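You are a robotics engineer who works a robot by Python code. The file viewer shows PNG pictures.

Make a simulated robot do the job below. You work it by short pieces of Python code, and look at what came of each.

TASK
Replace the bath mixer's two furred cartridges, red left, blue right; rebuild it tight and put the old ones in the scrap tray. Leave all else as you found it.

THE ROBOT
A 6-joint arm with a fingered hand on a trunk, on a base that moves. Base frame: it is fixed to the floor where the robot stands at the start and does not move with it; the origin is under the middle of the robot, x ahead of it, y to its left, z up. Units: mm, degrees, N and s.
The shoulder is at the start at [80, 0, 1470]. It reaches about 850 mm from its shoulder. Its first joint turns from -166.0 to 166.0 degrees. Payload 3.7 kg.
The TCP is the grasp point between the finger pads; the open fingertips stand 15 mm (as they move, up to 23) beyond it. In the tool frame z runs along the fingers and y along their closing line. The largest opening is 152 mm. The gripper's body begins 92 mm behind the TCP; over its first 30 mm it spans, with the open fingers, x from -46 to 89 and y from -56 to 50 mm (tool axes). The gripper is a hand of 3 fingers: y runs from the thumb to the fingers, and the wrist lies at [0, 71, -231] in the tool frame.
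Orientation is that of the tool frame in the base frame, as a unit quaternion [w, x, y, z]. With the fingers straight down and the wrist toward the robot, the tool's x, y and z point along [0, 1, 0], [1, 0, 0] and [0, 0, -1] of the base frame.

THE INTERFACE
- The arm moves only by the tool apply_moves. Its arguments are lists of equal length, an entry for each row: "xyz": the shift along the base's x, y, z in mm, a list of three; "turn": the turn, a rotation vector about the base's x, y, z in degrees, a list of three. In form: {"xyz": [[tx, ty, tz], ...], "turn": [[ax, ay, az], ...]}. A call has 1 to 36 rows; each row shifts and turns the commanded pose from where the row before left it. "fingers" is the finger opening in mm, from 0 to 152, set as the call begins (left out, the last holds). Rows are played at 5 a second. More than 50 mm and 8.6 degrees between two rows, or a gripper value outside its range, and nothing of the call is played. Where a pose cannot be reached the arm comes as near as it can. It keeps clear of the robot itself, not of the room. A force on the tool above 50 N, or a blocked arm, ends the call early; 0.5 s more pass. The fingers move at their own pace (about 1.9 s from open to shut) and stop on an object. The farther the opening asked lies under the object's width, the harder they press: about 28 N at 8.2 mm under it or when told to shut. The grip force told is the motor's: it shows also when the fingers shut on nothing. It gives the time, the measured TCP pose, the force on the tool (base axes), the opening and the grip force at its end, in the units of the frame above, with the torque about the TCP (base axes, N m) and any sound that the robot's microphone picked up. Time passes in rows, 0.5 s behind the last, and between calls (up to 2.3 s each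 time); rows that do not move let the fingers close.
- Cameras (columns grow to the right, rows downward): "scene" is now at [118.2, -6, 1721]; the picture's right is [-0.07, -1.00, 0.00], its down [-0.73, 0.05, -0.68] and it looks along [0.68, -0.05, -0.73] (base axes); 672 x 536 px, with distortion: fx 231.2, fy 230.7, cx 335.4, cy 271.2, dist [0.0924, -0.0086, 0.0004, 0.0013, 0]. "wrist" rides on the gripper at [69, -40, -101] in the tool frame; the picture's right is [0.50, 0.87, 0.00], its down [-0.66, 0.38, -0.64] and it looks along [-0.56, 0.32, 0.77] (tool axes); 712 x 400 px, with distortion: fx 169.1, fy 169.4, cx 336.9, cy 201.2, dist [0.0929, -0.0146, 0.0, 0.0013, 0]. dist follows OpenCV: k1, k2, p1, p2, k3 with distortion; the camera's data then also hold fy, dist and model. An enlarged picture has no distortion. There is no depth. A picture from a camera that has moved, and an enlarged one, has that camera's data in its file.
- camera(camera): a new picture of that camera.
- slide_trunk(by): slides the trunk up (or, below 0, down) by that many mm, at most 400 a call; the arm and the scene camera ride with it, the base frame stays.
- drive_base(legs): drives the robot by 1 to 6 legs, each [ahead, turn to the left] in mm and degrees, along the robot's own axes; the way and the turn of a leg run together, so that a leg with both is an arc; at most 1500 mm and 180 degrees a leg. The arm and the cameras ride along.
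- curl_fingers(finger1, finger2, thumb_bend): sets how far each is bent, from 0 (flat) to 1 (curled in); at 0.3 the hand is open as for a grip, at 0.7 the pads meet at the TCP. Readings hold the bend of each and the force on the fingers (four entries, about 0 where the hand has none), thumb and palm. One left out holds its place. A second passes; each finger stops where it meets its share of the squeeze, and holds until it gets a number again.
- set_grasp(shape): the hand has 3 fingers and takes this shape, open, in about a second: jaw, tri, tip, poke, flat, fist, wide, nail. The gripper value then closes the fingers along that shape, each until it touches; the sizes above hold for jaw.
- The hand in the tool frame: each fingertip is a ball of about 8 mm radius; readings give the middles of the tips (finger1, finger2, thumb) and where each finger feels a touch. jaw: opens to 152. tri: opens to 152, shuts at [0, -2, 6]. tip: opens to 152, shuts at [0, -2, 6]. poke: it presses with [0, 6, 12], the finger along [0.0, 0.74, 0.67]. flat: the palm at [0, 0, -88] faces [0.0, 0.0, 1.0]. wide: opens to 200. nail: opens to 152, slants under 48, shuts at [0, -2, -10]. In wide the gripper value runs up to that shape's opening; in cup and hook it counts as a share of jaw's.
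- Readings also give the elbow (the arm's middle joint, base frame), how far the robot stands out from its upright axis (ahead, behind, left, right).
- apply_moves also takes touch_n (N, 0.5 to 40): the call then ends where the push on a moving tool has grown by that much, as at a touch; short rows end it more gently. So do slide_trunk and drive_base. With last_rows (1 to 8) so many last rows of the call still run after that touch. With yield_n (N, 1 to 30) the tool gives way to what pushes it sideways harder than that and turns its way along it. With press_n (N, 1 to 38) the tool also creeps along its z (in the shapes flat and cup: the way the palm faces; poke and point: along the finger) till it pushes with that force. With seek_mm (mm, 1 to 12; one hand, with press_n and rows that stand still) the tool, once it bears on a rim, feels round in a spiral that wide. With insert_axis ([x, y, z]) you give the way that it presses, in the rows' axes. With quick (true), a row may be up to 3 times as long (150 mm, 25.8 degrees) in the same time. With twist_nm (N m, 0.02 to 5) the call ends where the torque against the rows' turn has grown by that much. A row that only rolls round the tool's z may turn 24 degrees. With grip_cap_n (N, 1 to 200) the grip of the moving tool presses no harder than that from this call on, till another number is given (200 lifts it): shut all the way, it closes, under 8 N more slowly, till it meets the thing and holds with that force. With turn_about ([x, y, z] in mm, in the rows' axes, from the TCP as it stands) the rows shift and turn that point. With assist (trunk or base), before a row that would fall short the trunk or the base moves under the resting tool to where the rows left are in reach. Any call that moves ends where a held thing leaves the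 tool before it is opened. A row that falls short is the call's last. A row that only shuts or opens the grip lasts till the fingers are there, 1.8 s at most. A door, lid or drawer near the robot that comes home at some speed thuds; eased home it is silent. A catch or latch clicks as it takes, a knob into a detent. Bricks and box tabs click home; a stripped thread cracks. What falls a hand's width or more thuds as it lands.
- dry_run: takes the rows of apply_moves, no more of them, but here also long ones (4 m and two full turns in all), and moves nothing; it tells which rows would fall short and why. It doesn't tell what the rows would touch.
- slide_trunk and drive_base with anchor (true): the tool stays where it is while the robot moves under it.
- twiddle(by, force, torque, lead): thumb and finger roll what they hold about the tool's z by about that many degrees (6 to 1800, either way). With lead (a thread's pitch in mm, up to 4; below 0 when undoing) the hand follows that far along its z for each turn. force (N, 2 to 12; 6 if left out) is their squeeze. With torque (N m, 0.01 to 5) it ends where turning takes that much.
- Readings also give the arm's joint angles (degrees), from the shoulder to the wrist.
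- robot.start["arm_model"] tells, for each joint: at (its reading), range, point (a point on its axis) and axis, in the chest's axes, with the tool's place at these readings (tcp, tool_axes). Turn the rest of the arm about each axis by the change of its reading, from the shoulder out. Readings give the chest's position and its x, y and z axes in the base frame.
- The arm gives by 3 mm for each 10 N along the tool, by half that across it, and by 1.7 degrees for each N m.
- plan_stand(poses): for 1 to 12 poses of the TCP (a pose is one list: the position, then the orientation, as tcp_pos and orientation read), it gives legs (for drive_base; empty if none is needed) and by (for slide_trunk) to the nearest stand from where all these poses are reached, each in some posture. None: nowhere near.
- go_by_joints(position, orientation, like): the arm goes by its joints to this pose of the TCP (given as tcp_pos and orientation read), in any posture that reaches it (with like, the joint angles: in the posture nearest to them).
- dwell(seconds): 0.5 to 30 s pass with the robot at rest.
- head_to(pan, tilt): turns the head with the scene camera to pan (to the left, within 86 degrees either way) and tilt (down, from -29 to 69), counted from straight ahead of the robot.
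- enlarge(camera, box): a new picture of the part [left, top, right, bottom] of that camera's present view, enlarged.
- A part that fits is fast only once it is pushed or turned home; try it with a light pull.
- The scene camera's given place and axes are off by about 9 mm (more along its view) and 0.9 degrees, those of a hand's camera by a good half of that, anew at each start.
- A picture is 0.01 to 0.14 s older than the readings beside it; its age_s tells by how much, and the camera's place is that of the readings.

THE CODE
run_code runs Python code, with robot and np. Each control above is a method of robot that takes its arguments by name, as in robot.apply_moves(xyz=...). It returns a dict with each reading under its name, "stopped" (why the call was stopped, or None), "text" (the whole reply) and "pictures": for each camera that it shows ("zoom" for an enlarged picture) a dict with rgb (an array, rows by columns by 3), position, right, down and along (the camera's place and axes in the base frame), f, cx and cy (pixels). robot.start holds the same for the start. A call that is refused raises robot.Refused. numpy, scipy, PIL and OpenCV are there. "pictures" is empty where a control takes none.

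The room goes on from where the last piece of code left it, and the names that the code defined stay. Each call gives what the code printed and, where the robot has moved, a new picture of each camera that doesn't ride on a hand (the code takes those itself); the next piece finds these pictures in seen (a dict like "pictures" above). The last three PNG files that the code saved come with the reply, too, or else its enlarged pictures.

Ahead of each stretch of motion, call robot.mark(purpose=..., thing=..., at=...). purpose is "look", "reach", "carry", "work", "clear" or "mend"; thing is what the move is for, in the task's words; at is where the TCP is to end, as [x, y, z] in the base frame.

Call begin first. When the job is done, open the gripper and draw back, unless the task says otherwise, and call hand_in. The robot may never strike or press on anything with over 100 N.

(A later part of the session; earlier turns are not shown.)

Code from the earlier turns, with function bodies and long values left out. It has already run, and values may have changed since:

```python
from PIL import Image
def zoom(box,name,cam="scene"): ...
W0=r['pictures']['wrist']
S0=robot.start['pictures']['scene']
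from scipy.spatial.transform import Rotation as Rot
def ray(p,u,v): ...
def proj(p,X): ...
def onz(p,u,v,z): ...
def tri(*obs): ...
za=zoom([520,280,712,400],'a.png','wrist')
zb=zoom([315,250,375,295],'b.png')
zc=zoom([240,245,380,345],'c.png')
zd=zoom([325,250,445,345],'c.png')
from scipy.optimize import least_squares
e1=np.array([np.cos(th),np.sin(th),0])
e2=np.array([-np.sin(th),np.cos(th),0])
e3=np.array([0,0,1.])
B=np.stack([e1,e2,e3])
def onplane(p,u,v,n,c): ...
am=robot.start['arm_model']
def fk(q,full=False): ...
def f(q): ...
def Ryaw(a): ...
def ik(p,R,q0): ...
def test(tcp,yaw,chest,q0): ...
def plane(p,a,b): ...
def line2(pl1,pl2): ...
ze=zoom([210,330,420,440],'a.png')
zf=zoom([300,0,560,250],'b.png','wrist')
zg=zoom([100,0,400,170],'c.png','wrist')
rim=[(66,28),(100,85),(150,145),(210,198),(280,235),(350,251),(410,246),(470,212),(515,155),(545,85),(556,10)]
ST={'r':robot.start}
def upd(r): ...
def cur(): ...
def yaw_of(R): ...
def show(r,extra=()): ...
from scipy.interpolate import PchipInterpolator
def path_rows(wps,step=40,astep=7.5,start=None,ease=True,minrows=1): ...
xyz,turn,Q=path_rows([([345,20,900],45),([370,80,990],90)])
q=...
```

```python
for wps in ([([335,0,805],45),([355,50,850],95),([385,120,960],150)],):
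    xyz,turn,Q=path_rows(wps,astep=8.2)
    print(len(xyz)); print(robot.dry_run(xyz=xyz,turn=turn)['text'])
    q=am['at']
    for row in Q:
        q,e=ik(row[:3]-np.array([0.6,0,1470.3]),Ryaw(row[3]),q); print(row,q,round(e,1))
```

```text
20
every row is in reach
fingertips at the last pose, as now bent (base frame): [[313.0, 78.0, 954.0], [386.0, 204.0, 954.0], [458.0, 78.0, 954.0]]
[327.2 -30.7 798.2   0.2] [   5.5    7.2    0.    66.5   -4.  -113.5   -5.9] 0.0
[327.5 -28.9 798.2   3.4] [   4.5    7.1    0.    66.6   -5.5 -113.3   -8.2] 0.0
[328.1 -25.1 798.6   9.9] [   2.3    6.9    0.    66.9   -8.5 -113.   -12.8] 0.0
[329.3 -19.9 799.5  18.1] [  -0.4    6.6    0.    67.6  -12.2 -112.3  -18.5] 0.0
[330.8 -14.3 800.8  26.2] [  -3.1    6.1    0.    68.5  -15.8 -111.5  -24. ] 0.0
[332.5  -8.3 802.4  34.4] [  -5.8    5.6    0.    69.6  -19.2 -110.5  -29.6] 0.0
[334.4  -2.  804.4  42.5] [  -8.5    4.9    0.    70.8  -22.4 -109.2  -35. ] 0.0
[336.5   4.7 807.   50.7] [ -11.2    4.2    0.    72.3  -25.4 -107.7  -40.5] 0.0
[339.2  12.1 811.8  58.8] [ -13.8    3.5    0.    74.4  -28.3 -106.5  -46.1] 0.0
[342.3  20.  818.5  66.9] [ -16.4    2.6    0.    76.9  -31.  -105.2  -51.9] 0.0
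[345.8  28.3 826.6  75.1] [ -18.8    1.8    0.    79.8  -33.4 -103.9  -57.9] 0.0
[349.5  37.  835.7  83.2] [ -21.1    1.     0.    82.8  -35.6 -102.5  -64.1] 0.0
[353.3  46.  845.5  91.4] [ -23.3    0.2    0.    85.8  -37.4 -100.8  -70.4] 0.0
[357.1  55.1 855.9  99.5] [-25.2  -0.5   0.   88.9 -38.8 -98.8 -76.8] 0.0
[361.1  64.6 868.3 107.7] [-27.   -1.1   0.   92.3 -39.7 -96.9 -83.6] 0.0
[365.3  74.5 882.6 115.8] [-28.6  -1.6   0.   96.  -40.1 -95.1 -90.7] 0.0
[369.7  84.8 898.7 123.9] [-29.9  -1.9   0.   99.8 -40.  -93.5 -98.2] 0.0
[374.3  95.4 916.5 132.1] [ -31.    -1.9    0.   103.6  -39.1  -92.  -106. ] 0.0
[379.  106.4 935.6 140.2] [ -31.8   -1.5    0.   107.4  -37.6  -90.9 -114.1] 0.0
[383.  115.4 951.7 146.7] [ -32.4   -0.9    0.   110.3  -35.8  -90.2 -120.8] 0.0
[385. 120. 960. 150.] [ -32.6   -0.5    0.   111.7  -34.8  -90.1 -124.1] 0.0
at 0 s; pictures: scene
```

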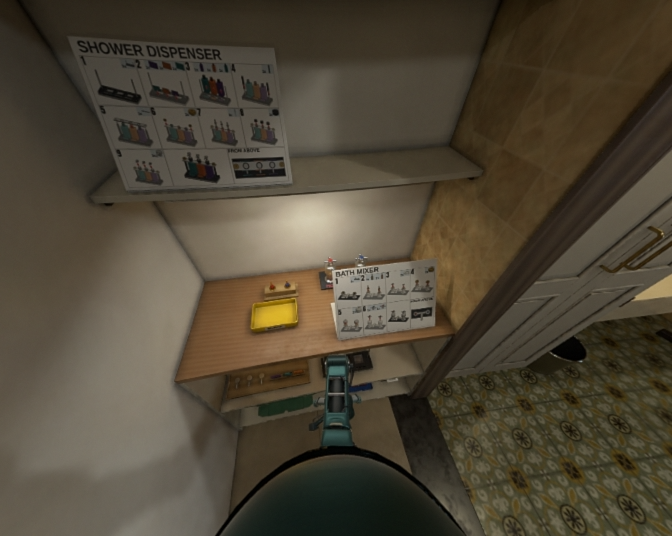

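```python
xyz,turn,Q=path_rows([([335,5,805],45),([352,80,860],100),([380,200,1000],150)],astep=8.2)
d=robot.dry_run(xyz=xyz,turn=turn)['text']; print(d)
assert d.startswith('every row')
robot.mark(purpose="reach",thing="red handle of the bath mixer",at=[380,200,1000])
r=show(robot.apply_moves(xyz=xyz,turn=turn,fingers=90))
print(r['text'])
W1=robot.camera(camera='wrist')['pictures']['wrist']; S1=robot.camera(camera='scene')['pictures']['scene']
Image.fromarray(W1['rgb']).resize((1424,800),Image.LANCZOS).save('a.png')
```

```text
every row is in reach
fingertips at the last pose, as now bent (base frame): [[308.0, 158.0, 994.0], [381.0, 284.0, 994.0], [453.0, 158.0, 994.0]]
t 4.5 tcp [381.1 200.8 999.9] yaw 150.0 tilt 0.3 F [0.5, -0.6, -0.7] M [0.01, 0.02, 0.02] w 90.8 g 0.0 stop None
   q [-44.5, 9.2, 0.0, 108.9, -39.2, -102.3, -119.8] chest [0.7, 0.1, 1470.3] tips [[45.7, 25.9, 6.9], [-46.5, 27.8, 7.0], [0.7, -54.3, 7.2]] ff [0.0, 0.0, 0.0, 0.0, 0.0, 0.1]
   > joints allow a turn about the tool's z of: [20.0, -50.0]
t: 4.5
tcp_pos: [381.1, 200.8, 999.9]
orientation: [-0.002, -0.5, 0.866, 0.001]
wrist_force: [0.5, -0.6, -0.7]
moment: [0.01, 0.02, 0.02]
gripper_width: 90.8
grip_force: 0.0
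shape: jaw
bend: [0.47, 0.46, 0.47]
finger forces: [0.0, 0.0, 0.0, 0.0, 0.0, 0.1]
fingertips: [[45.7, 25.9, 6.9], [-46.5, 27.8, 7.0], [0.7, -54.3, 7.2]]
joint angles: [-44.5, 9.2, 0.0, 108.9, -39.2, -102.3, -119.8]
elbow: [145.7, 59.7, 1137.0]
joints allow a turn about the tool's z of: [20.0, -50.0]
trunk travel left (down, up): [-830.0, 10.0]
robot x, y, heading: [-0.5, 3.5, -0.1]
stands out: [458.0, 268.0, 304.0, 304.0]
chest position: [0.7, 0.1, 1470.3]
chest axes: [[1.0, 0.0, -0.0001], [0.0, 1.0, -0.0001], [0.0001, 0.0001, 1.0]]
head pan, tilt: [-3.9, 46.9]
at 4 s; pictures: scene, a.png
```

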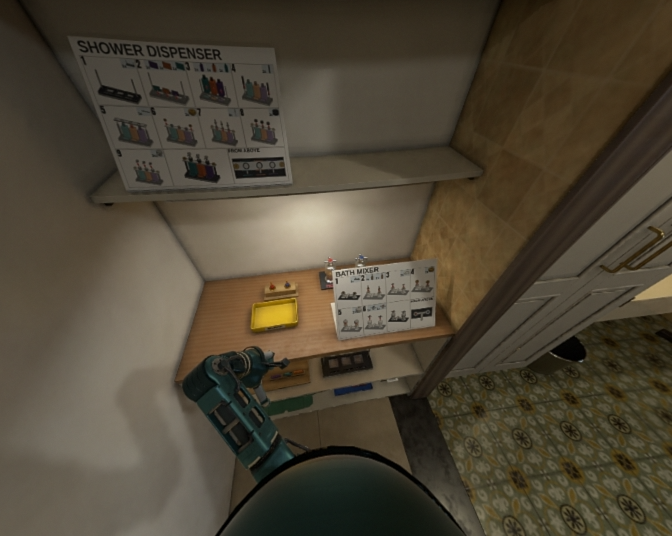

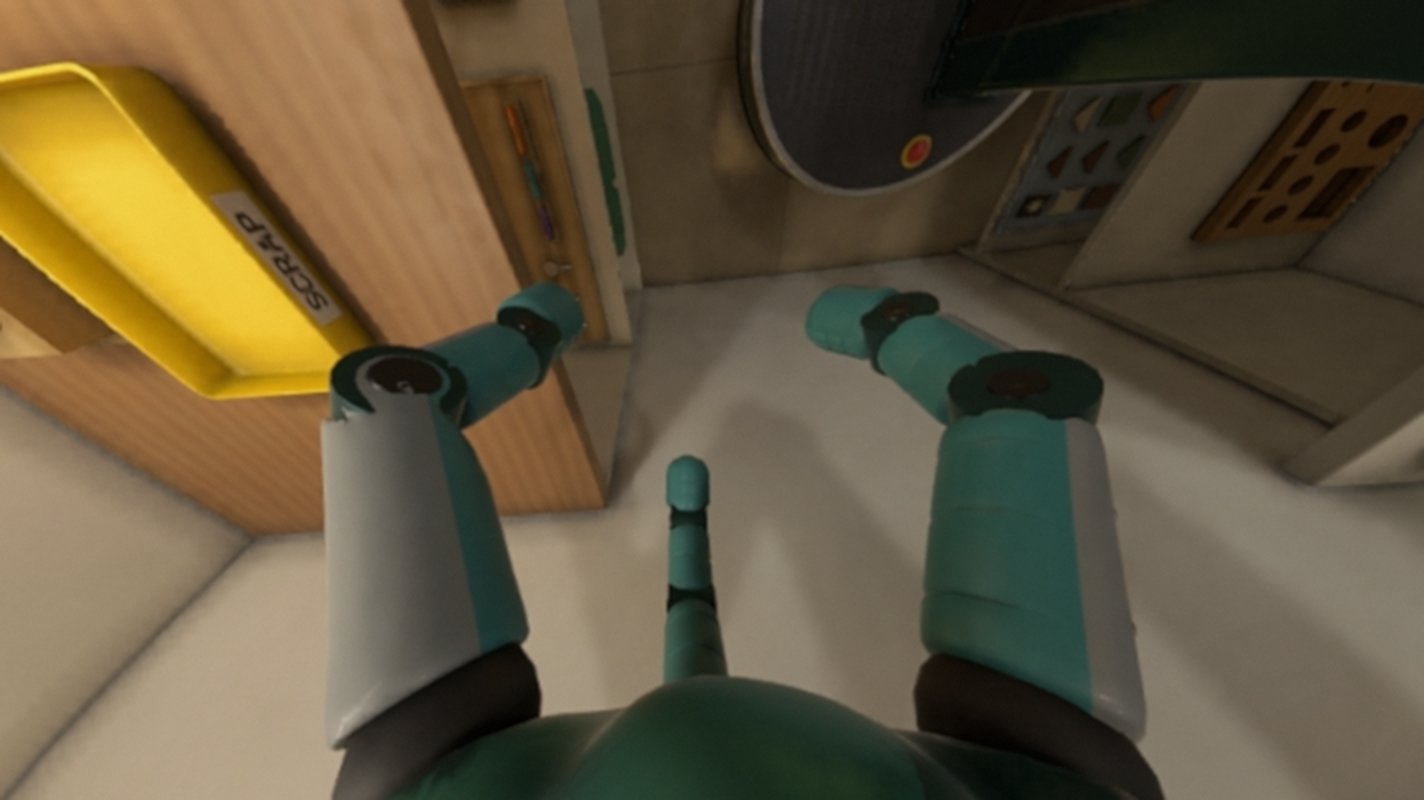

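```python
z1=zoom([230,0,420,150],'a.png','wrist')
z2=zoom([0,20,230,230],'b.png','wrist')
z3=zoom([170,340,330,440],'c.png')
print({k:v for k,v in W1.items() if k!='rgb'})
```

```text
{'position': array([ 381.8,  121.2, 1101.9]), 'right': array([-1., -0.,  0.]), 'down': array([0. , 0.8, 0.6]), 'along': array([-0. ,  0.6, -0.8]), 'f': 169.1, 'cx': 336.9, 'cy': 201.2, 'fy': 169.4, 'dist': array([ 0.1, -0. ,  0. ,  0. ,  0. ]), 'model': 'radial', 'age_s': 0.096}
at 4 s; pictures: a.png, b.png, c.png
```

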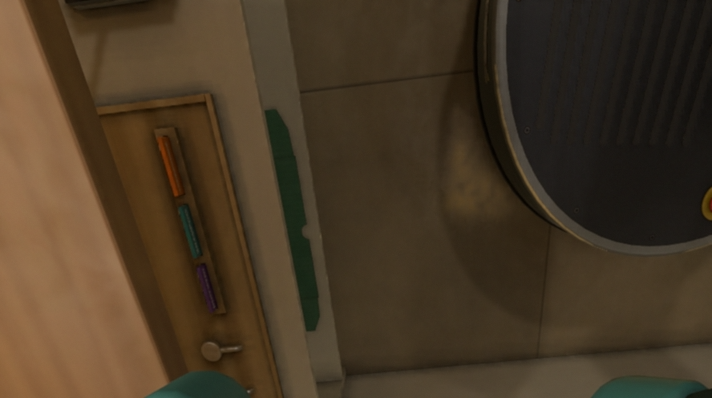

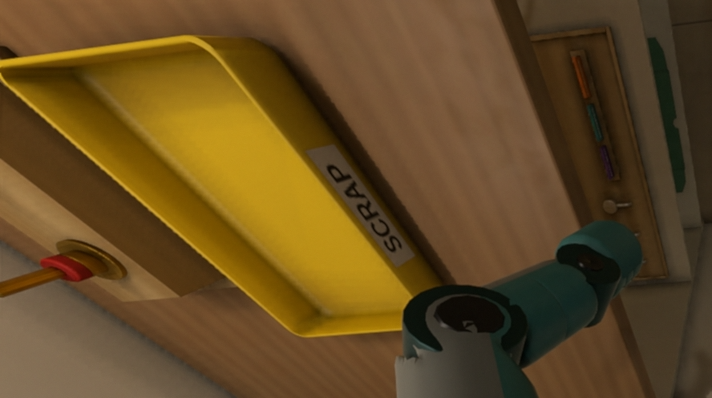

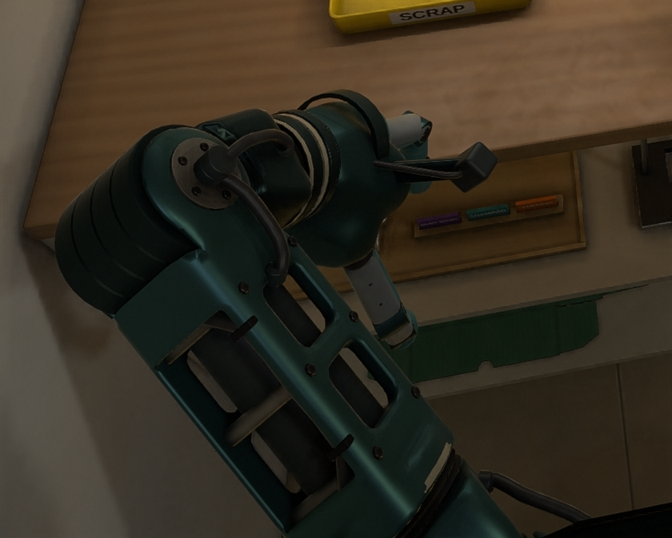

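```python
CAL={'scene':np.zeros(6),'wrist':np.zeros(6)}
def camtype(p): return p.get('cam') or ('scene' if p['position'][2]>1500 else 'wrist')
def cal(p,c=None):
    c=CAL[camtype(p)] if c is None else c
    A=np.stack([p['right'],p['down'],p['along']],1).astype(float)
    U,_,Vt=np.linalg.svd(A); A=U@Vt
    A2=A@Rot.from_rotvec(np.radians(c[3:])).as_matrix()
    q=dict(p); q['position']=np.array(p['position'])+A@c[:3]; q['right'],q['down'],q['along']=A2.T; q['cam']=camtype(p)
    return q
OBS={}
OBS['lowtray']=[(z3,585,247),(z1,211,94),(zf,403,157)]
OBS['orange']=[(z3,556,201),(z1,163,137),(zf,452,157)]
OBS['labTR']=[(zc,212,411),(z2,307,152)]
OBS['labBR']=[(zc,213,425),(z2,334,145)]
OBS['labTL']=[(zc,118,425),(z2,394,267)]
OBS['labBL']=[(zc,122,439),(z2,415,257)]
OBS['benchFL']=[(z3,24,231),(W1,303.5,253)]
OBS['benchBL']=[(S0,205,281),(W1,126,269)]
OBS['notch']=[(z3,486,362),(z1,303,231)]
OBS['foot']=[(zd,34,301),(za,408,226)]
OBS['plateFL']=[(zb,67,458),(za,620,231)]
OBS['greenR']=[(z3,597,300),(z1,266,111)]
def bundle(OBS,known=(),verbose=True,extra=None):
    names=list(OBS)
    X0=np.array([tri(*[(cal(p),u,v) for p,u,v in OBS[n]])[0] for n in names])
    def res(x,detail=False):
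        C={'scene':x[:6],'wrist':x[6:12]}; X=x[12:].reshape(-1,3); out=[]; det={}
        for n,Xi in list(zip(names,X))+[(k,None) for k in range(len(known))]:
            obs=OBS[n] if Xi is not None else known[n][1]
            if Xi is None: Xi=np.array(known[n][0],float)
            for p,u,v in obs:
                q=cal(p,C[camtype(p)]); o,d=ray(q,u,v); w=Xi-o; dist=np.linalg.norm(w)
                e=np.cross(d,w)
                sig=np.hypot(dist*(1.2/p['f']),0.8)
                out+=list(e/sig); det.setdefault(n,[]).append(round(float(np.linalg.norm(e)),1))
        out+=list(x[:3]/6)+list(x[3:6]/0.6)+list(x[6:9]/3.5)+list(x[9:12]/0.35)
        if extra: out+=list(extra(dict(zip(names,X))))
        return det if detail else np.array(out)
    s=least_squares(res,np.r_[CAL['scene'],CAL['wrist'],X0.ravel()],loss='soft_l1',f_scale=1.5)
    CAL['scene']=s.x[:6]; CAL['wrist']=s.x[6:12]; X=dict(zip(names,s.x[12:].reshape(-1,3)))
    if verbose:
        print('cal',np.round(s.x[:6],2).tolist(),np.round(s.x[6:12],2).tolist())
        det=res(s.x,True)
        for n in det: print(n, X[n] if n in X else '', (X[n]@B.T) if n in X else '', det[n])
    return X
X=bundle(OBS,extra=lambda X:[(X['benchFL'][2]-X['benchBL'][2])/1.5,(X['benchFL'][2]+2-X['foot'][2])/1.5])
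c1=cal(z1)
print('base front', [onz(c1,u,v,z) for (u,v,z) in [(474,40,60),(474,40,120),(495,40,220)]])
for z in (40,80,120): print(z,[(onz(c1,u,v,z)@B.T) for u,v in [(285,0),(345,376)]],[(onz(cal(z3),u,v,z)@B.T) for u,v in [(430,398),(672,353)]])
for z in (420,450,480): print(z,[(onz(c1,u,v,z)@B.T) for u,v in [(241,0),(317,390)]],[(onz(cal(z3),u,v,z)@B.T) for u,v in [(420,320),(672,277)]])
```

```text
cal [-2.7, -5.8, 4.38, 0.53, 0.26, 0.02] [-1.8, -0.02, 0.19, 0.34, -0.2, -0.27]
lowtray [561.7  94.  434.8] [568.2  37.8 434.8] [0.8, 0.5, 0.6]
orange [615.4 128.  444.4] [625.   66.3 444.4] [1.6, 1.1, 1.2]
labTR [653.3 169.9 857.3] [666.9 104.2 857.3] [0.5, 0.6]
labBR [647.1 169.6 844.2] [660.7 104.5 844.2] [0.5, 0.6]
labTL [641.1 247.3 863.9] [662.5 182.4 863.9] [0.1, 0.1]
labBL [636.9 247.  847.5] [658.3 182.6 847.5] [0.1, 0.1]
benchFL [474.  535.5 830.1] [524.9 485.8 830.1] [0.4, 2.8]
benchBL [953.8 585.8 830.1] [1007.3  488.2  830.1] [2.9, 2.4]
notch [538.  263.1  63.7] [561.5 208.4  63.7] [1.8, 2.9]
foot [767.  -30.1 832.2] [ 760.3 -106.1  832.2] [0.8, 0.8]
plateFL [851.8  12.6 832.2] [848.8 -72.1 832.2] [0.1, 0.2]
greenR [556.6  96.6 229.3] [563.5  40.9 229.3] [5.1, 10.0]
base front [array([260. ,  18.5,  60. ]), array([267.1,  24.4, 120. ]), array([252.7,  34.2, 220. ])]
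40 [array([532.2, -77.4,  40. ]), array([530.5, 481.9,  40. ])] [array([535., 294.,  40.]), array([532.8, -57.2,  40. ])]
80 [array([527. , -71.3,  80. ]), array([525.3, 466.9,  80. ])] [array([525.2, 286.6,  80. ]), array([523.1, -56.3,  80. ])]
120 [array([521.8, -65.3, 120. ]), array([520.2, 451.8, 120. ])] [array([515.4, 279.2, 120. ]), array([513.4, -55.3, 120. ])]
420 [array([523.6, -24.1, 420. ]), array([524.2, 355.2, 420. ])] [array([524.4, 235.9, 420. ]), array([520.8, -60.6, 420. ])]
450 [array([517.9, -19.4, 450. ]), array([518.4, 343.2, 450. ])] [array([515.1, 230.1, 450. ]), array([511.6, -59.5, 450. ])]
480 [array([512.2, -14.7, 480. ]), array([512.7, 331.2, 480. ])] [array([505.9, 224.3, 480. ]), array([502.5, -58.5, 480. ])]
at 4 s; pictures: none, as the robot has not moved
```

```python
ZB=830.
def sheetfit(p,uv):
    def f(q):
        x,y,a,w,h,l=q
        u=np.array([np.sin(a),-np.cos(a),0]); n=np.array([np.cos(a),np.sin(a),0])
        v=n*np.sin(l)+e3*np.cos(l)
        BL=np.array([x,y,ZB+1]); f.P=[BL,BL+w*u,BL+h*v,BL+w*u+h*v]
        return (proj(p,f.P)-np.array(uv)).ravel()
    s=least_squares(f,[556,-47,0.1,410,290,0.4]); f(s.x); print(s.x,np.degrees(s.x[[2,5]]),s.fun); return np.array(f.P)
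SH=sheetfit(cal(zd),[[76,512],[612,429],[40,117],[629,47]]); print(SH@B.T)
cb=cal(zb); cc=cal(zc)
print('tap base',onz(cb,168,335,ZB+12)@B.T)
for n,(u,v) in dict(rackFL=(112,301),rackFR=(278,279),trayFL=(62,447),trayFR=(274,418),plateFL=(67,468),plateBL=(376,160)).items(): print(n,onz(cc,u,v,ZB)@B.T)
for n,uv in dict(FL=(176,382),FR=(455,333.5),BL=(205,281),BR=(412,257)).items(): print(n,onz(cal(S0),*uv,ZB)@B.T)
print('red cart',tri((cc,150,228),(cal(z2),60,266))[0]@B.T, tri((cc,150,228),(cal(z2),60,266))[1])
t=(onz(cb,168,335,ZB+12)@B.T)[0]
print('handle top', onplane(cb,170,128,e1,t)@B.T, onplane(cb,521,96,e1,t)@B.T)
X=onplane(cal(S0),330,155,e1,1003); print('shelf',X, onz(cal(S0),335,187,X[2])@B.T)
```

```text
[578.  -50.2   0.1 417.  301.2   0.5] [ 5.4 30.1] [-0.5  0.1  0.1 -0.1  0.4  0.  -0.1 -0.1]
[[ 570.2 -107.3  831. ]
 [ 568.1 -524.4  831. ]
 [ 721.2 -108.1 1091.5]
 [ 719.1 -525.1 1091.5]]
tap base [ 904.4 -125.8  842. ]
rackFL [823.4 200.7 830. ]
rackFR [823.   39.6 830. ]
trayFL [670. 238. 830.]
trayFR [667.4  52.9 830. ]
plateFL [648.6 232.4 830. ]
plateBL [967.9 -76.  830. ]
FL [524.1 481.7 830. ]
FR [ 525.9 -591.1  830. ]
BL [1003.9  488.9  830. ]
BR [ 997.5 -605.5  830. ]
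red cart [858.7 151.4 889.4] [2.1, 2.1]
handle top [ 904.4 -128.5  971.4] [ 904.4 -280.1  966. ]
shelf [1012.9  -49.2 1395.9] [ 767.2 -127.3 1395.9]
at 4 s; pictures: none, as the robot has not moved
```

```python
p,R=cur()
def totool(X,p,R): return (np.array(X)-p)@R
cw=cal(W1)
for n,(u,v),xx in [('knuckle c',(403,374),8),('knuckle top',(395,346),8),('knuckle L',(331,380),8),('dist joint',(525,325),7),('tip',(553,305),0)]:
    print(n,totool(onplane(cw,u/2,v/2,R[:,0],p@R[:,0]+xx),p,R))
tips=np.array(ST['r']['fingertips']); print(proj(cw,tips@R.T+p)*2)
def b2w(v): return np.array(v,float)@B
def w2b(v): return np.array(v,float)@B.T
def sim(legs,x=0,y=0,h=0):
    for a,t in legs:
        for i in range(100):
            h+=t/200; x+=a/100*np.cos(np.radians(h)); y+=a/100*np.sin(np.radians(h)); h+=t/200
    return np.array([x,y,h])
tg=b2w([235,-195,0])
s=least_squares(lambda q:(sim([[40,q[0]],[q[1],0],[40,5.7-q[0]]])[:2]-tg[:2]),[-40,230]); print(s.x)
legs=[[40,round(s.x[0],1)],[round(s.x[1],1),0],[40,round(5.7-s.x[0],1)]]; print(legs,sim(legs))
tgt=b2w([690,70,1045])
xyz,turn,Q=path_rows([(tgt,175)])
print(tgt,len(xyz),robot.dry_run(xyz=xyz,turn=turn)['text'])
q=ST['r']['joint angles']
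for k in range(4):
    x,y,h=sim(legs[:k]); Rz=Rot.from_euler('z',h,degrees=True).as_matrix()
    q,e=ik(Rz.T@(tgt-[x,y,1470.3]),Rz.T@Ryaw(175),q); print(k,q,e)
```

```text
knuckle c [  8.  -67.  -46.7]
knuckle top [  8.  -71.7 -40.4]
knuckle L [  8.  -73.5 -53.3]
dist joint [  7.  -55.7 -12.9]
tip [  0.  -53.8  16.6]
[[815.  318.6]
 [680.4 469.7]
 [544.5 314.1]]
[-39.3 231.1]
[[40, np.float64(-39.3)], [np.float64(231.1), 0], [40, np.float64(45.0)]] [ 253.1 -170.8    5.7]
[ 679.6  138.2 1045. ] 10 every row is in reach
fingertips at the last pose, as now bent (base frame): [[649.0, 94.0, 1038.0], [656.0, 185.0, 1038.0], [733.0, 132.0, 1038.0]]
0 [ -15.3   50.2    0.    46.8  -14.9  -59.6 -156.5] 7.277851721768295e-14
1 [ -61.5   51.     0.    45.1  -19.7  -60.8 -148.6] 6.086883627773698e-13
2 [ -86.2   35.9    0.    75.1  -30.6  -84.5 -132.4] 1.455835198705214e-13
3 [ -42.3   23.9    0.    96.7  -31.   -93.3 -136.5] 5.892899231293989e-13
at 4 s; pictures: scene
```

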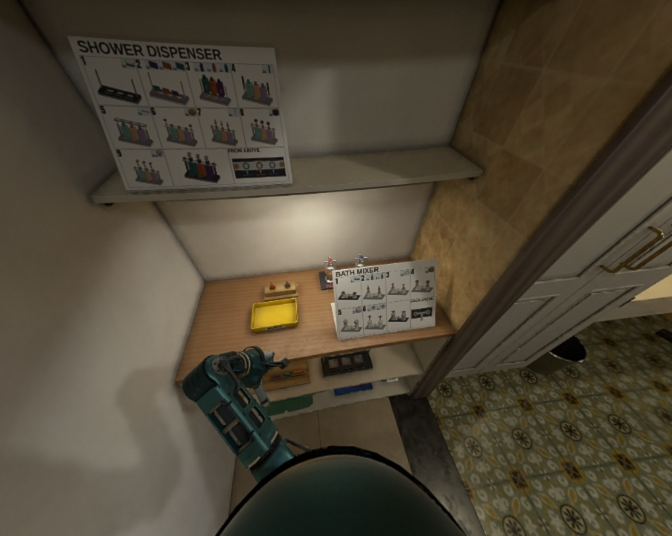

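```python
def wpic(name=None):
    p=robot.camera(camera='wrist')['pictures']['wrist']; p['cam']='wrist'
    if name: Image.fromarray(p['rgb']).resize((1424,800),Image.LANCZOS).save(name)
    return p
def zoom(box,name,cam="scene"):
    r=robot.enlarge(camera=cam, box=[int(round(b)) for b in box])
    p=r['pictures']['zoom']; p['cam']=cam
    if name: Image.fromarray(p['rgb']).save(name)
    return p
robot.mark(purpose="reach",thing="red handle of the bath mixer",at=tgt.round(1).tolist())
r=show(robot.apply_moves(xyz=xyz,turn=turn))
W2=wpic('a.png')
```

```text
t 7.0 tcp [ 679.1  135.3 1045.1] yaw 174.8 tilt 0.2 F [0.5, -0.6, -0.2] M [0.02, -0.05, 0.03] w 90.8 g 0.2 stop None
   q [-15.0, 49.6, 0.0, 48.0, -14.8, -60.0, -156.7] chest [0.9, 0.0, 1470.3] tips [[45.7, 25.9, 6.9], [-46.5, 27.8, 7.0], [0.7, -54.3, 7.2]] ff [0.0, 0.0, 0.1, 0.1, 0.0, 0.0]
   > joints allow a turn about the tool's z of: [30.0, -10.0]
at 7 s; pictures: scene, a.png
```

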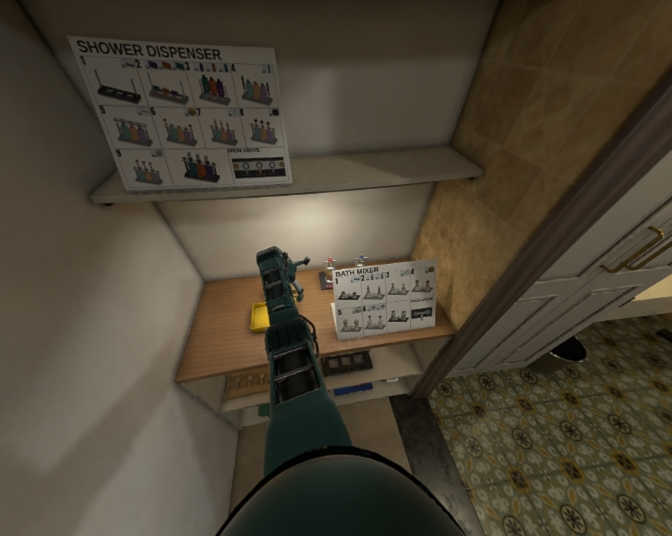

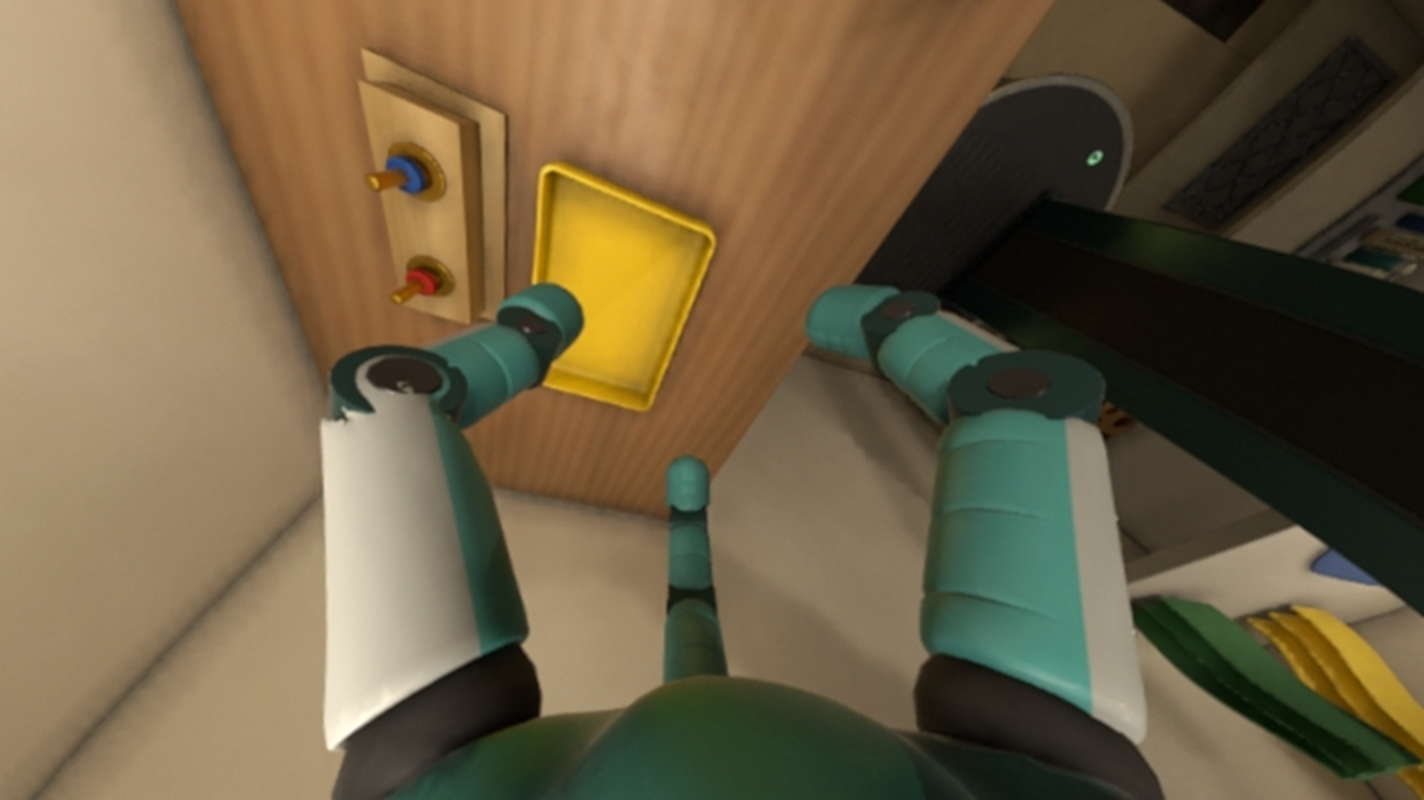

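```python
z4=zoom([130,15,330,175],'a.png','wrist')
z5=zoom([165,60,245,115],'b.png','wrist')
z6=zoom([175,115,250,165],'c.png','wrist')
c2=cal(W2)
print([w2b(onz(c2,u/2,v/2,830)) for u,v in [(1050,5),(860,280),(715,477)]])
print([w2b(onz(c2,u/2,v/2,830)) for u,v in [(178,5),(325,410)]])
```

```text
[array([ 527.7, -108.5,  830. ]), array([521.7,  50.6, 830. ]), array([528.4, 356.8, 830. ])]
[array([1002.4,   58.4,  830. ]), array([1013.1,  392.3,  830. ])]
at 7 s; pictures: a.png, b.png, c.png
```

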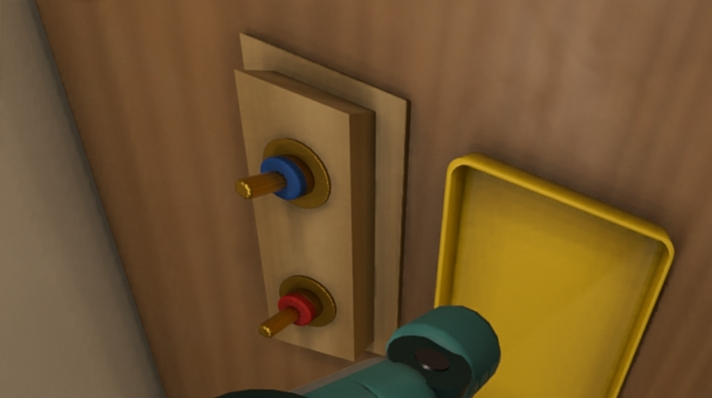

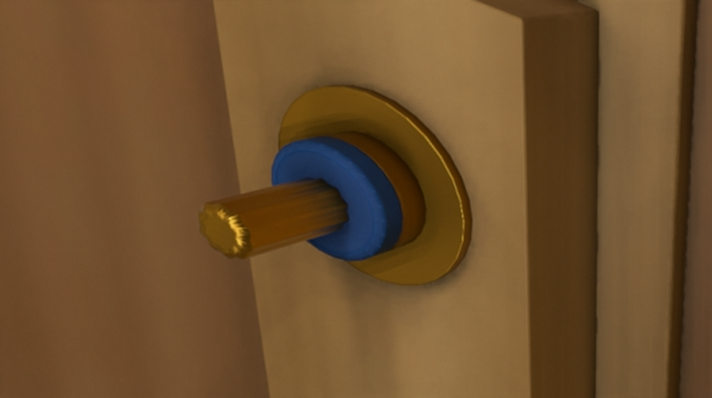

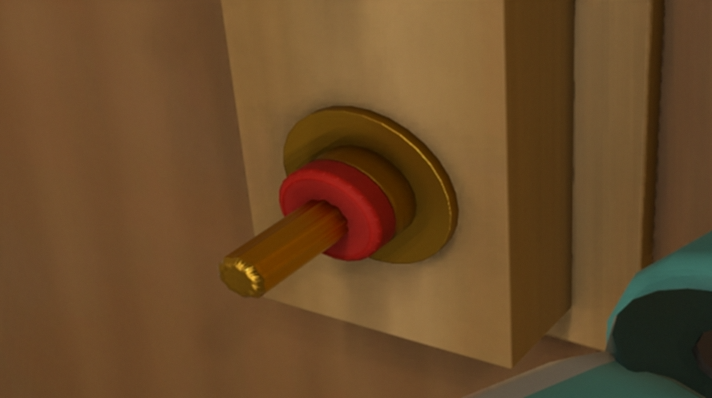

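```python
zr=zoom([255,272,305,310],None)
OBS['redtop']=[(zr,208,146),(z6,241,277)]
OBS['bluetop']=[(zr,417,121),(z5,222,231)]
OBS['blkFL']=[(zr,131,298),(z6,512,367),(z2,128,301)]
OBS['blkFR']=[(zr,538,247),(z5,524,18)]
OBS['blkBR']=[(zr,531,143),(z4,235,71)]
OBS['rbFR']=[(zr,580,334),(z4,406,101)]
OBS['rbBR']=[(zr,566,167),(z4,239,34)]
del OBS['greenR']
def ex(X): return [(X['benchFL'][2]-X['benchBL'][2])/1.5,(X['benchFL'][2]+2-X['foot'][2])/1.5,(X['redtop'][2]-X['bluetop'][2])/.5,(X['blkFL'][2]-X['blkFR'][2])/.5,(X['blkBR'][2]-X['blkFR'][2])/.5,(X['rbFR'][2]-X['rbBR'][2])/.5]
X=bundle(OBS,extra=ex)
```

```text
cal [-3.45, -6.36, 2.89, 0.63, 0.38, 0.1] [-3.51, -0.28, 0.43, 0.29, -0.08, -0.1]
lowtray [562.5  93.6 434.6] [569.   37.3 434.6] [0.9, 1.4, 0.6]
orange [616.4 127.6 443.8] [626.1  65.7 443.8] [1.0, 0.9, 1.2]
labTR [659.7 170.6 851. ] [673.4 104.3 851. ] [0.7, 0.9]
labBR [653.8 170.4 837.1] [667.5 104.7 837.1] [0.3, 0.4]
labTL [646.5 248.7 859. ] [668.  183.3 859. ] [0.4, 0.6]
labBL [642.5 248.5 842. ] [664.1 183.5 842. ] [0.7, 0.8]
benchFL [476.3 535.2 830.8] [527.1 485.3 830.8] [0.3, 2.8]
benchBL [954.8 584.3 830.7] [1008.1  486.6  830.7] [1.2, 0.8]
notch [530.2 256.1 106.5] [553.  202.2 106.5] [0.7, 0.9]
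foot [769.  -31.7 833. ] [ 762.1 -108.   833. ] [0.7, 0.8]
plateFL [853.7  11.  833.4] [850.6 -73.9 833.4] [0.1, 0.1]
redtop [843.4 236.5 919.1] [862.7 151.6 919.1] [0.4, 0.4]
bluetop [849.9 167.6 919.2] [862.3  82.4 919.2] [0.2, 0.2]
blkFL [814.7 266.5 876.9] [837.1 184.2 876.9] [1.3, 0.7, 15.6]
blkFR [827.  130.5 876.9] [835.8  47.7 876.9] [0.3, 0.2]
blkBR [875.  135.4 876.9] [884.1  47.8 876.9] [0.3, 0.4]
rbFR [815.3 120.  841.8] [823.2  38.4 841.8] [0.3, 0.5]
rbBR [893.3 127.9 841.8] [901.6  38.5 841.8] [0.3, 0.6]
at 7 s; pictures: 039_zoom.png
```

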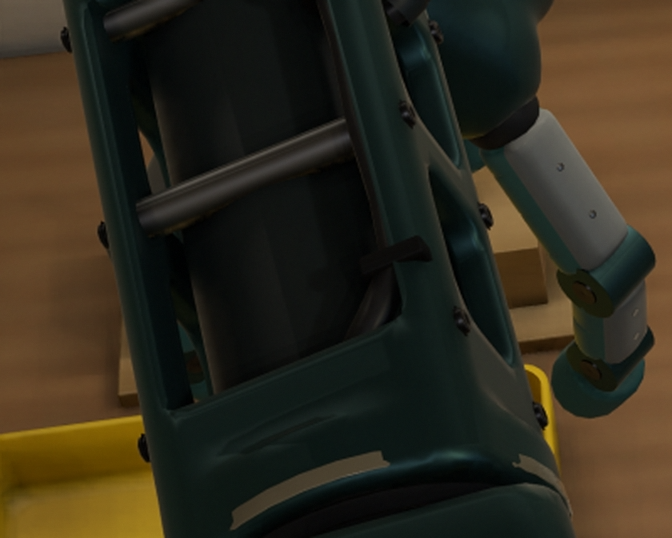

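```python
OBS['blkFL']=OBS['blkFL'][:2]
tg=b2w([240,-195,0])
s=least_squares(lambda q:(sim([[40,q[0]],[q[1],0],[40,5.5-q[0]]])[:2]-tg[:2]),[-40,230])
legs=[[40,float(round(s.x[0],1))],[float(round(s.x[1],1)),0],[40,float(round(5.5-s.x[0],1))]]; print(legs)
robot.mark(purpose="reach",thing="bath mixer (stand within reach of both taps)",at=cur()[0].tolist())
r=show(robot.drive_base(legs=legs,anchor=True)); print(r['text'])
```

```text
[[40, -38.5], [234.8, 0], [40, 44.0]]
t 24.4 tcp [ 679.1  135.1 1044.7] yaw 174.6 tilt 0.2 F [-0.9, -0.3, 1.0] M [0.01, -0.03, 0.03] w 90.8 g 0.0 stop None
   q [-43.0, 23.2, 0.0, 97.9, -31.3, -93.7, -136.2] chest [255.9, -169.6, 1470.4] tips [[45.7, 25.9, 6.9], [-46.5, 27.8, 7.0], [0.7, -54.3, 7.2]] ff [0.0, 0.1, 0.1, 0.0, 0.0, 0.0]
t: 24.4
tcp_pos: [679.1, 135.1, 1044.7]
orientation: [0.002, -0.673, 0.74, 0.0]
wrist_force: [-0.9, -0.3, 1.0]
moment: [0.01, -0.03, 0.03]
gripper_width: 90.8
grip_force: 0.0
shape: jaw
bend: [0.47, 0.46, 0.47]
finger forces: [0.0, 0.1, 0.1, 0.0, 0.0, 0.0]
fingertips: [[45.7, 25.9, 6.9], [-46.5, 27.8, 7.0], [0.7, -54.3, 7.2]]
joint angles: [-43.0, 23.2, 0.0, 97.9, -31.3, -93.7, -136.2]
elbow: [449.3, -38.3, 1169.3]
trunk travel left (down, up): [-830.0, 10.0]
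robot x, y, heading: [254.5, -171.4, 5.1]
stands out: [533.0, 268.0, 347.0, 304.0]
chest position: [255.9, -169.6, 1470.4]
chest axes: [[0.9959, 0.0909, 0.0001], [-0.0909, 0.9959, 0.0], [-0.0001, 0.0, 1.0]]
head pan, tilt: [-3.9, 46.9]
at 24 s; pictures: scene
```

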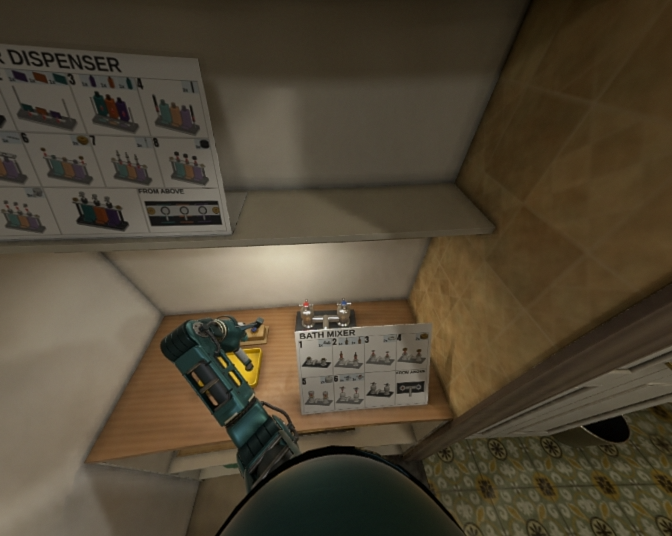

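```python
S2=seen['scene']; S2['cam']='scene'
z7=zoom([290,288,362,346],'a.png')
z8=zoom([288,305,440,425],'b.png')
z9=zoom([130,15,330,175],'c.png','wrist')
for n,uv in dict(bluetop=None,redtop=None,blkFR=None,blkBR=None,rbFR=None,rbBR=None).items(): print(n,proj(cal(z9),X[n]))
```

```text
bluetop [[245.3 195. ]]
redtop [[267.9 336. ]]
blkFR [[351.3 119.6]]
blkBR [[237.7  76.8]]
rbFR [[406.9 104.1]]
rbBR [[240.9  38.9]]
at 24 s; pictures: a.png, b.png, c.png
```

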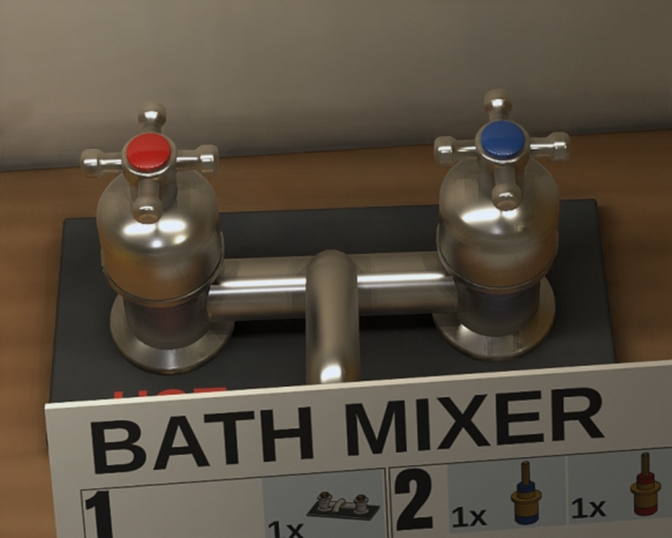

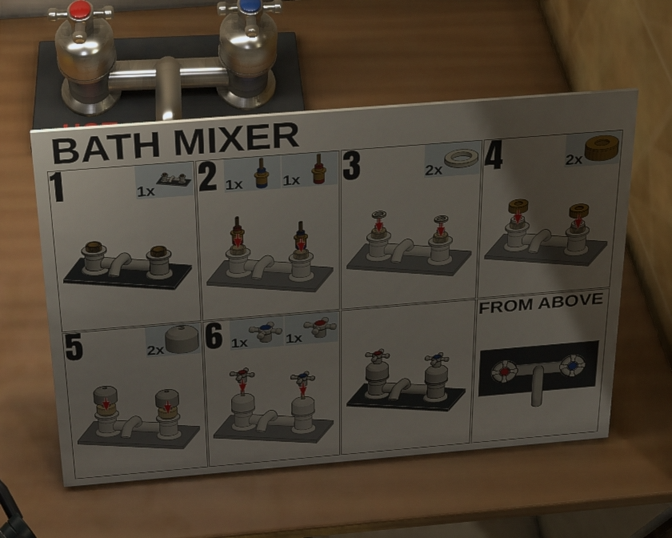

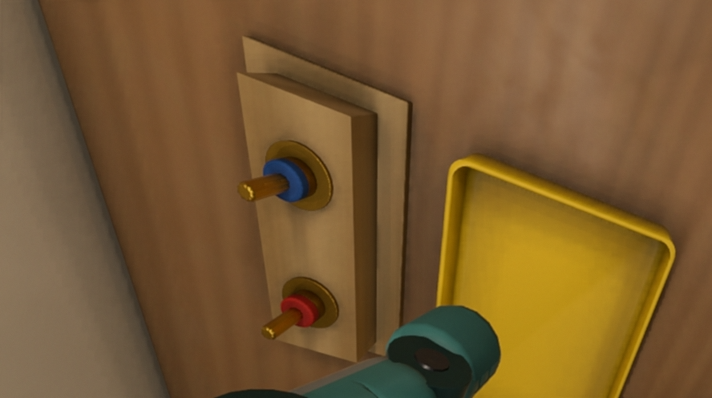

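```python
for p in (zb,zc,zd,z3,S0,S1,zr): p['cam']='scene'
for p in (za,zf,z1,z2,W0,W1): p['cam']='wrist'
OBS.update(dict(redcap=[(zb,170,126),(z7,149,152)],bluecap=[(zb,521,95),(z7,503,140)],
 rL=[(zb,113,149),(z7,91,163)],rR=[(zb,230,135),(z7,208,158)],rB=[(zb,164,101),(z7,152,116)],rF=[(zb,178,181),(z7,147,209)],
 bL=[(zb,462,114),(z7,444,150)],bR=[(zb,577,104),(z7,560,146)],bB=[(zb,508,70),(z7,497,103)],bF=[(zb,531,149),(z7,506,196)],
 shTL=[(zb,189,248),(z7,46,405)],shTR=[(zd,629,47),(z8,638,89)],shBL=[(zd,76,512),(z8,65,487)],shBR=[(zd,612,429),(z8,608,437)],plBL=[(zb,43,259),(z7,63,219)]))
def ex2(X): return ex(X)+[(X['redcap'][2]-X['bluecap'][2])/1,(X['shTL'][2]-X['shTR'][2])/1,(X['shBL'][2]-X['shBR'][2])/1,(X['shBL'][2]-X['foot'][2]+1)/1.5]
X=bundle(OBS,extra=ex2)
```

```text
cal [-3.66, -2.35, 1.21, 0.84, 0.34, -0.03] [-2.96, -0.35, 0.01, 0.25, -0.21, -0.22]
lowtray [565.8  93.7 427.3] [572.3  37.1 427.3] [0.6, 0.9, 0.3]
orange [620.  128.  437.3] [629.6  65.8 437.3] [0.7, 0.3, 0.9]
labTR [655.2 169.9 856.5] [668.8 103.9 856.5] [0.6, 0.7]
labBR [649.1 169.6 843.1] [662.8 104.3 843.1] [0.4, 0.5]
labTL [642.5 247.2 863.8] [663.8 182.2 863.8] [0.1, 0.1]
labBL [638.3 246.9 847.4] [659.6 182.3 847.4] [0.2, 0.2]
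benchFL [474.6 535.2 830.1] [525.5 485.4 830.1] [0.5, 3.0]
benchBL [956.7 586.7 830.1] [1010.3  488.8  830.1] [2.9, 2.3]
notch [535.3 258.1  91. ] [558.3 203.7  91. ] [0.2, 0.3]
foot [769.5 -31.2 832.2] [ 762.6 -107.5  832.2] [0.7, 0.7]
plateFL [854.8  11.7 832.3] [851.7 -73.2 832.3] [0.1, 0.3]
redtop [845.4 238.8 916.4] [864.9 153.7 916.4] [0.0, 0.0]
bluetop [852.  169.2 916.4] [864.6  83.7 916.4] [0.1, 0.1]
blkFL [817.1 270.1 872. ] [839.9 187.6 872. ] [0.1, 0.1]
blkFR [830.  132.  872.1] [839.   48.9 872.1] [0.4, 0.3]
blkBR [878.9 137.1 872.1] [888.2  49.2 872.1] [0.1, 0.2]
rbFR [817.  121.  838.8] [825.   39.3 838.8] [0.1, 0.2]
rbBR [895.9 129.1 838.8] [904.3  39.5 838.8] [0.2, 0.3]
redcap [913.5 -39.3 974.7] [ 905.1 -129.8  974.7] [0.6, 0.6]
bluecap [ 922.8 -188.8  974.8] [ 899.5 -279.5  974.8] [0.3, 0.3]
rL [915.3 -14.1 962.2] [ 909.4 -105.   962.2] [0.6, 0.6]
rR [916.8 -64.  965.5] [ 905.9 -154.7  965.5] [0.3, 0.3]
rB [937.7 -37.6 967. ] [ 929.4 -130.6  967. ] [0.2, 0.2]
rF [890.9 -40.6 965. ] [ 882.5 -128.9  965. ] [0.1, 0.1]
bL [ 924.3 -164.1  964.3] [ 903.4 -255.1  964.3] [0.1, 0.1]
bR [ 927.  -214.   964.6] [ 901.2 -305.   964.6] [0.4, 0.4]
bB [ 947.  -186.9  967.8] [ 923.8 -280.1  967.8] [0.3, 0.3]
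bF [ 902.  -190.5  963.2] [ 878.6 -279.2  963.2] [0.1, 0.1]
shTL [ 728.6  -36.2 1092.4] [ 721.4 -108.4 1092.4] [0.2, 0.2]
shTR [ 769.7 -454.  1092.4] [ 720.8 -528.2 1092.4] [0.1, 0.1]
shBL [578.6 -51.5 831.2] [ 570.7 -108.7  831.2] [0.6, 0.6]
shBR [ 619.8 -468.7  831. ] [ 570.2 -528.   831. ] [0.8, 0.8]
plBL [968.1  19.3 841.9] [965.3 -76.9 841.9] [0.1, 0.1]
at 24 s; pictures: none, as the robot has not moved
```

```python
TL=np.array([914.5,-39.2]); TR=np.array([924.0,-188.8])
def chest():
    r=ST['r']; return np.array(r['chest position']), np.array(r['chest axes']).T
def wik(p,yaw,cz=None,q0=None):
    c,A=chest(); c=c.copy()
    if cz: c[2]=cz
    q,e=ik(A.T@(np.array(p,float)-c),A.T@Ryaw(yaw),q0 if q0 is not None else [0,50,0,40,-20,-50,-140])
    pts=fk(q,True)[2]@A.T+c
    a,b=X['shTL'],X['shTR']
    def segd(p0,p1):
        P=p0+np.linspace(0,1,60)[:,None]*(p1-p0); t=np.clip((P-a)@(b-a)/((b-a)@(b-a)),0,1)
        return np.linalg.norm(P-(a+t[:,None]*(b-a)),axis=1).min()
    return q,round(e,1),round(segd(pts[5],pts[4])),round(segd(pts[4],pts[3]))
for T,ys in ((TL,(153.7,168.7,178)),(TR,(138.7,153.7,165))):
  for cz in (1410,1425,1440):
    for y in ys:
        print(T,cz,y,*wik([*T,900],y,cz),'|',*wik([*T,965],y,cz)[1:])
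```

```text
[914.5 -39.2] 1410 153.7 [ -11.5   54.4    0.    18.9  -36.2  -47.9 -118.3] 0.0 73 99 | 0.0 90 98
[914.5 -39.2] 1410 168.7 [  -9.8   47.1    0.    34.5  -22.9  -47.  -143.1] 0.0 55 86 | 0.0 84 95
[914.5 -39.2] 1410 178 [  -8.7   45.4    0.    38.   -14.3  -45.4 -157.6] 0.0 51 84 | 0.0 82 94
[914.5 -39.2] 1425 153.7 [ -11.4   55.2    0.    13.5  -39.2  -43.4 -114. ] 4.7 80 113 | 0.0 98 108
[914.5 -39.2] 1425 168.7 [  -9.8   50.1    0.    24.6  -25.9  -40.8 -139.1] 0.0 68 100 | 0.0 92 104
[914.5 -39.2] 1425 178 [  -8.7   47.5    0.    30.3  -15.9  -40.  -155.4] 0.0 62 95 | 0.0 89 103
[914.5 -39.2] 1440 153.7 [ -11.3   53.7    0.    13.5  -40.6  -41.3 -112.1] 10.3 81 120 | 0.0 107 120
[914.5 -39.2] 1440 168.7 [  -9.8   53.6    0.    13.5  -30.9  -33.4 -132.7] 3.6 80 119 | 0.0 99 114
[914.5 -39.2] 1440 178 [  -8.7   53.5    0.    13.5  -20.8  -29.6 -149.4] 0.8 80 118 | 0.0 97 112
[ 924.  -188.8] 1410 138.7 [   3.1   51.7    0.    24.7  -34.8  -50.7 -120.2] 0.0 68 90 | 0.0 88 95
[ 924.  -188.8] 1410 153.7 [   4.7   46.     0.    36.8  -22.9  -48.3 -143.2] 0.0 53 83 | 0.0 82 93
[ 924.  -188.8] 1410 165 [   6.1   44.2    0.    40.6  -12.5  -46.3 -160.4] 0.0 49 83 | 0.0 81 93
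[ 924.  -188.8] 1425 138.7 [   3.1   55.2    0.    13.5  -39.3  -44.  -113.6] 3.1 82 111 | 0.0 96 104
[ 924.  -188.8] 1425 153.7 [   4.7   48.3    0.    28.5  -25.2  -42.9 -139.8] 0.0 65 95 | 0.0 90 102
[ 924.  -188.8] 1425 165 [   6.1   45.8    0.    33.8  -13.7  -41.3 -158.7] 0.0 58 93 | 0.0 88 102
[ 924.  -188.8] 1440 138.7 [   3.2   53.7    0.    13.5  -40.7  -41.8 -111.7] 8.7 83 118 | 0.0 105 115
[ 924.  -188.8] 1440 153.7 [   4.7   53.5    0.    13.5  -31.2  -33.9 -132.2] 1.8 81 118 | 0.0 98 111
[ 924.  -188.8] 1440 165 [   6.1   49.5    0.    22.4  -16.3  -33.9 -155.5] 0.0 72 108 | 0.0 95 111
at 24 s; pictures: none, as the robot has not moved
```

```python
def go(wps,fingers=None,check=True,quiet=False,**kw):
    pk={k:kw.pop(k) for k in ('step','astep','ease','minrows','start') if k in kw}
    xyz,turn,Q=path_rows(wps,**pk)
    if check:
        d=robot.dry_run(xyz=xyz,turn=turn)['text']
        if not d.startswith('every row'): raise RuntimeError(d)
    if fingers is not None: kw['fingers']=fingers
    r=robot.apply_moves(xyz=xyz,turn=turn,**kw)
    return upd(r) if quiet else show(r)
robot.mark(purpose="reach",thing="red handle",at=[*TL,968])
r=show(robot.set_grasp(shape='tip'))
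r=go([(b2w([840,0,1055]),172),([*TL,1057],168.7)],fingers=84)
r=show(robot.slide_trunk(by=-47))
W3=wpic('a.png')
```

```text
t 25.3 tcp [ 679.3  135.2 1044.7] yaw 174.6 tilt 0.2 F [0.2, -0.6, -0.1] M [-0.02, -0.02, -0.03] w 146.9 g 0.1 stop None
   q [-43.0, 23.2, 0.0, 97.9, -31.3, -93.7, -136.2] chest [256.1, -169.5, 1470.4] tips [[71.7, 42.4, 6.2], [-72.3, 41.8, 5.5], [0.2, -83.6, 6.8]] ff [0.0, 0.0, 0.0, 0.1, 0.0, 0.0]
t 27.9 tcp [ 916.7  -37.4 1058.2] yaw 168.7 tilt 0.1 F [0.1, -0.2, 0.1] M [0.02, -0.01, -0.01] w 84.0 g 0.1 stop None
   q [-10.0, 45.5, 0.0, 59.1, -18.0, -68.7, -152.5] chest [256.0, -169.4, 1470.4] tips [[43.4, 24.7, 6.1], [-43.0, 24.3, 5.4], [0.2, -51.7, 6.0]] ff [0.0, 0.0, 0.0, 0.0, 0.0, 0.1]
   > joints allow a turn about the tool's z of: [50.0, -10.0]
t 29.1 tcp [ 917.1  -37.5 1010.9] yaw 168.7 tilt 0.1 F [-0.3, 0.4, -0.8] M [0.0, -0.01, -0.01] w 84.0 g 0.1 stop None
   q [-10.1, 45.5, 0.0, 59.2, -18.0, -68.8, -152.6] chest [255.6, -169.2, 1423.7] tips [[43.4, 24.7, 6.1], [-43.0, 24.3, 5.4], [0.2, -51.7, 6.0]] ff [0.1, 0.1, 0.0, 0.0, 0.2, 0.1]
at 29 s; pictures: scene, a.png
```

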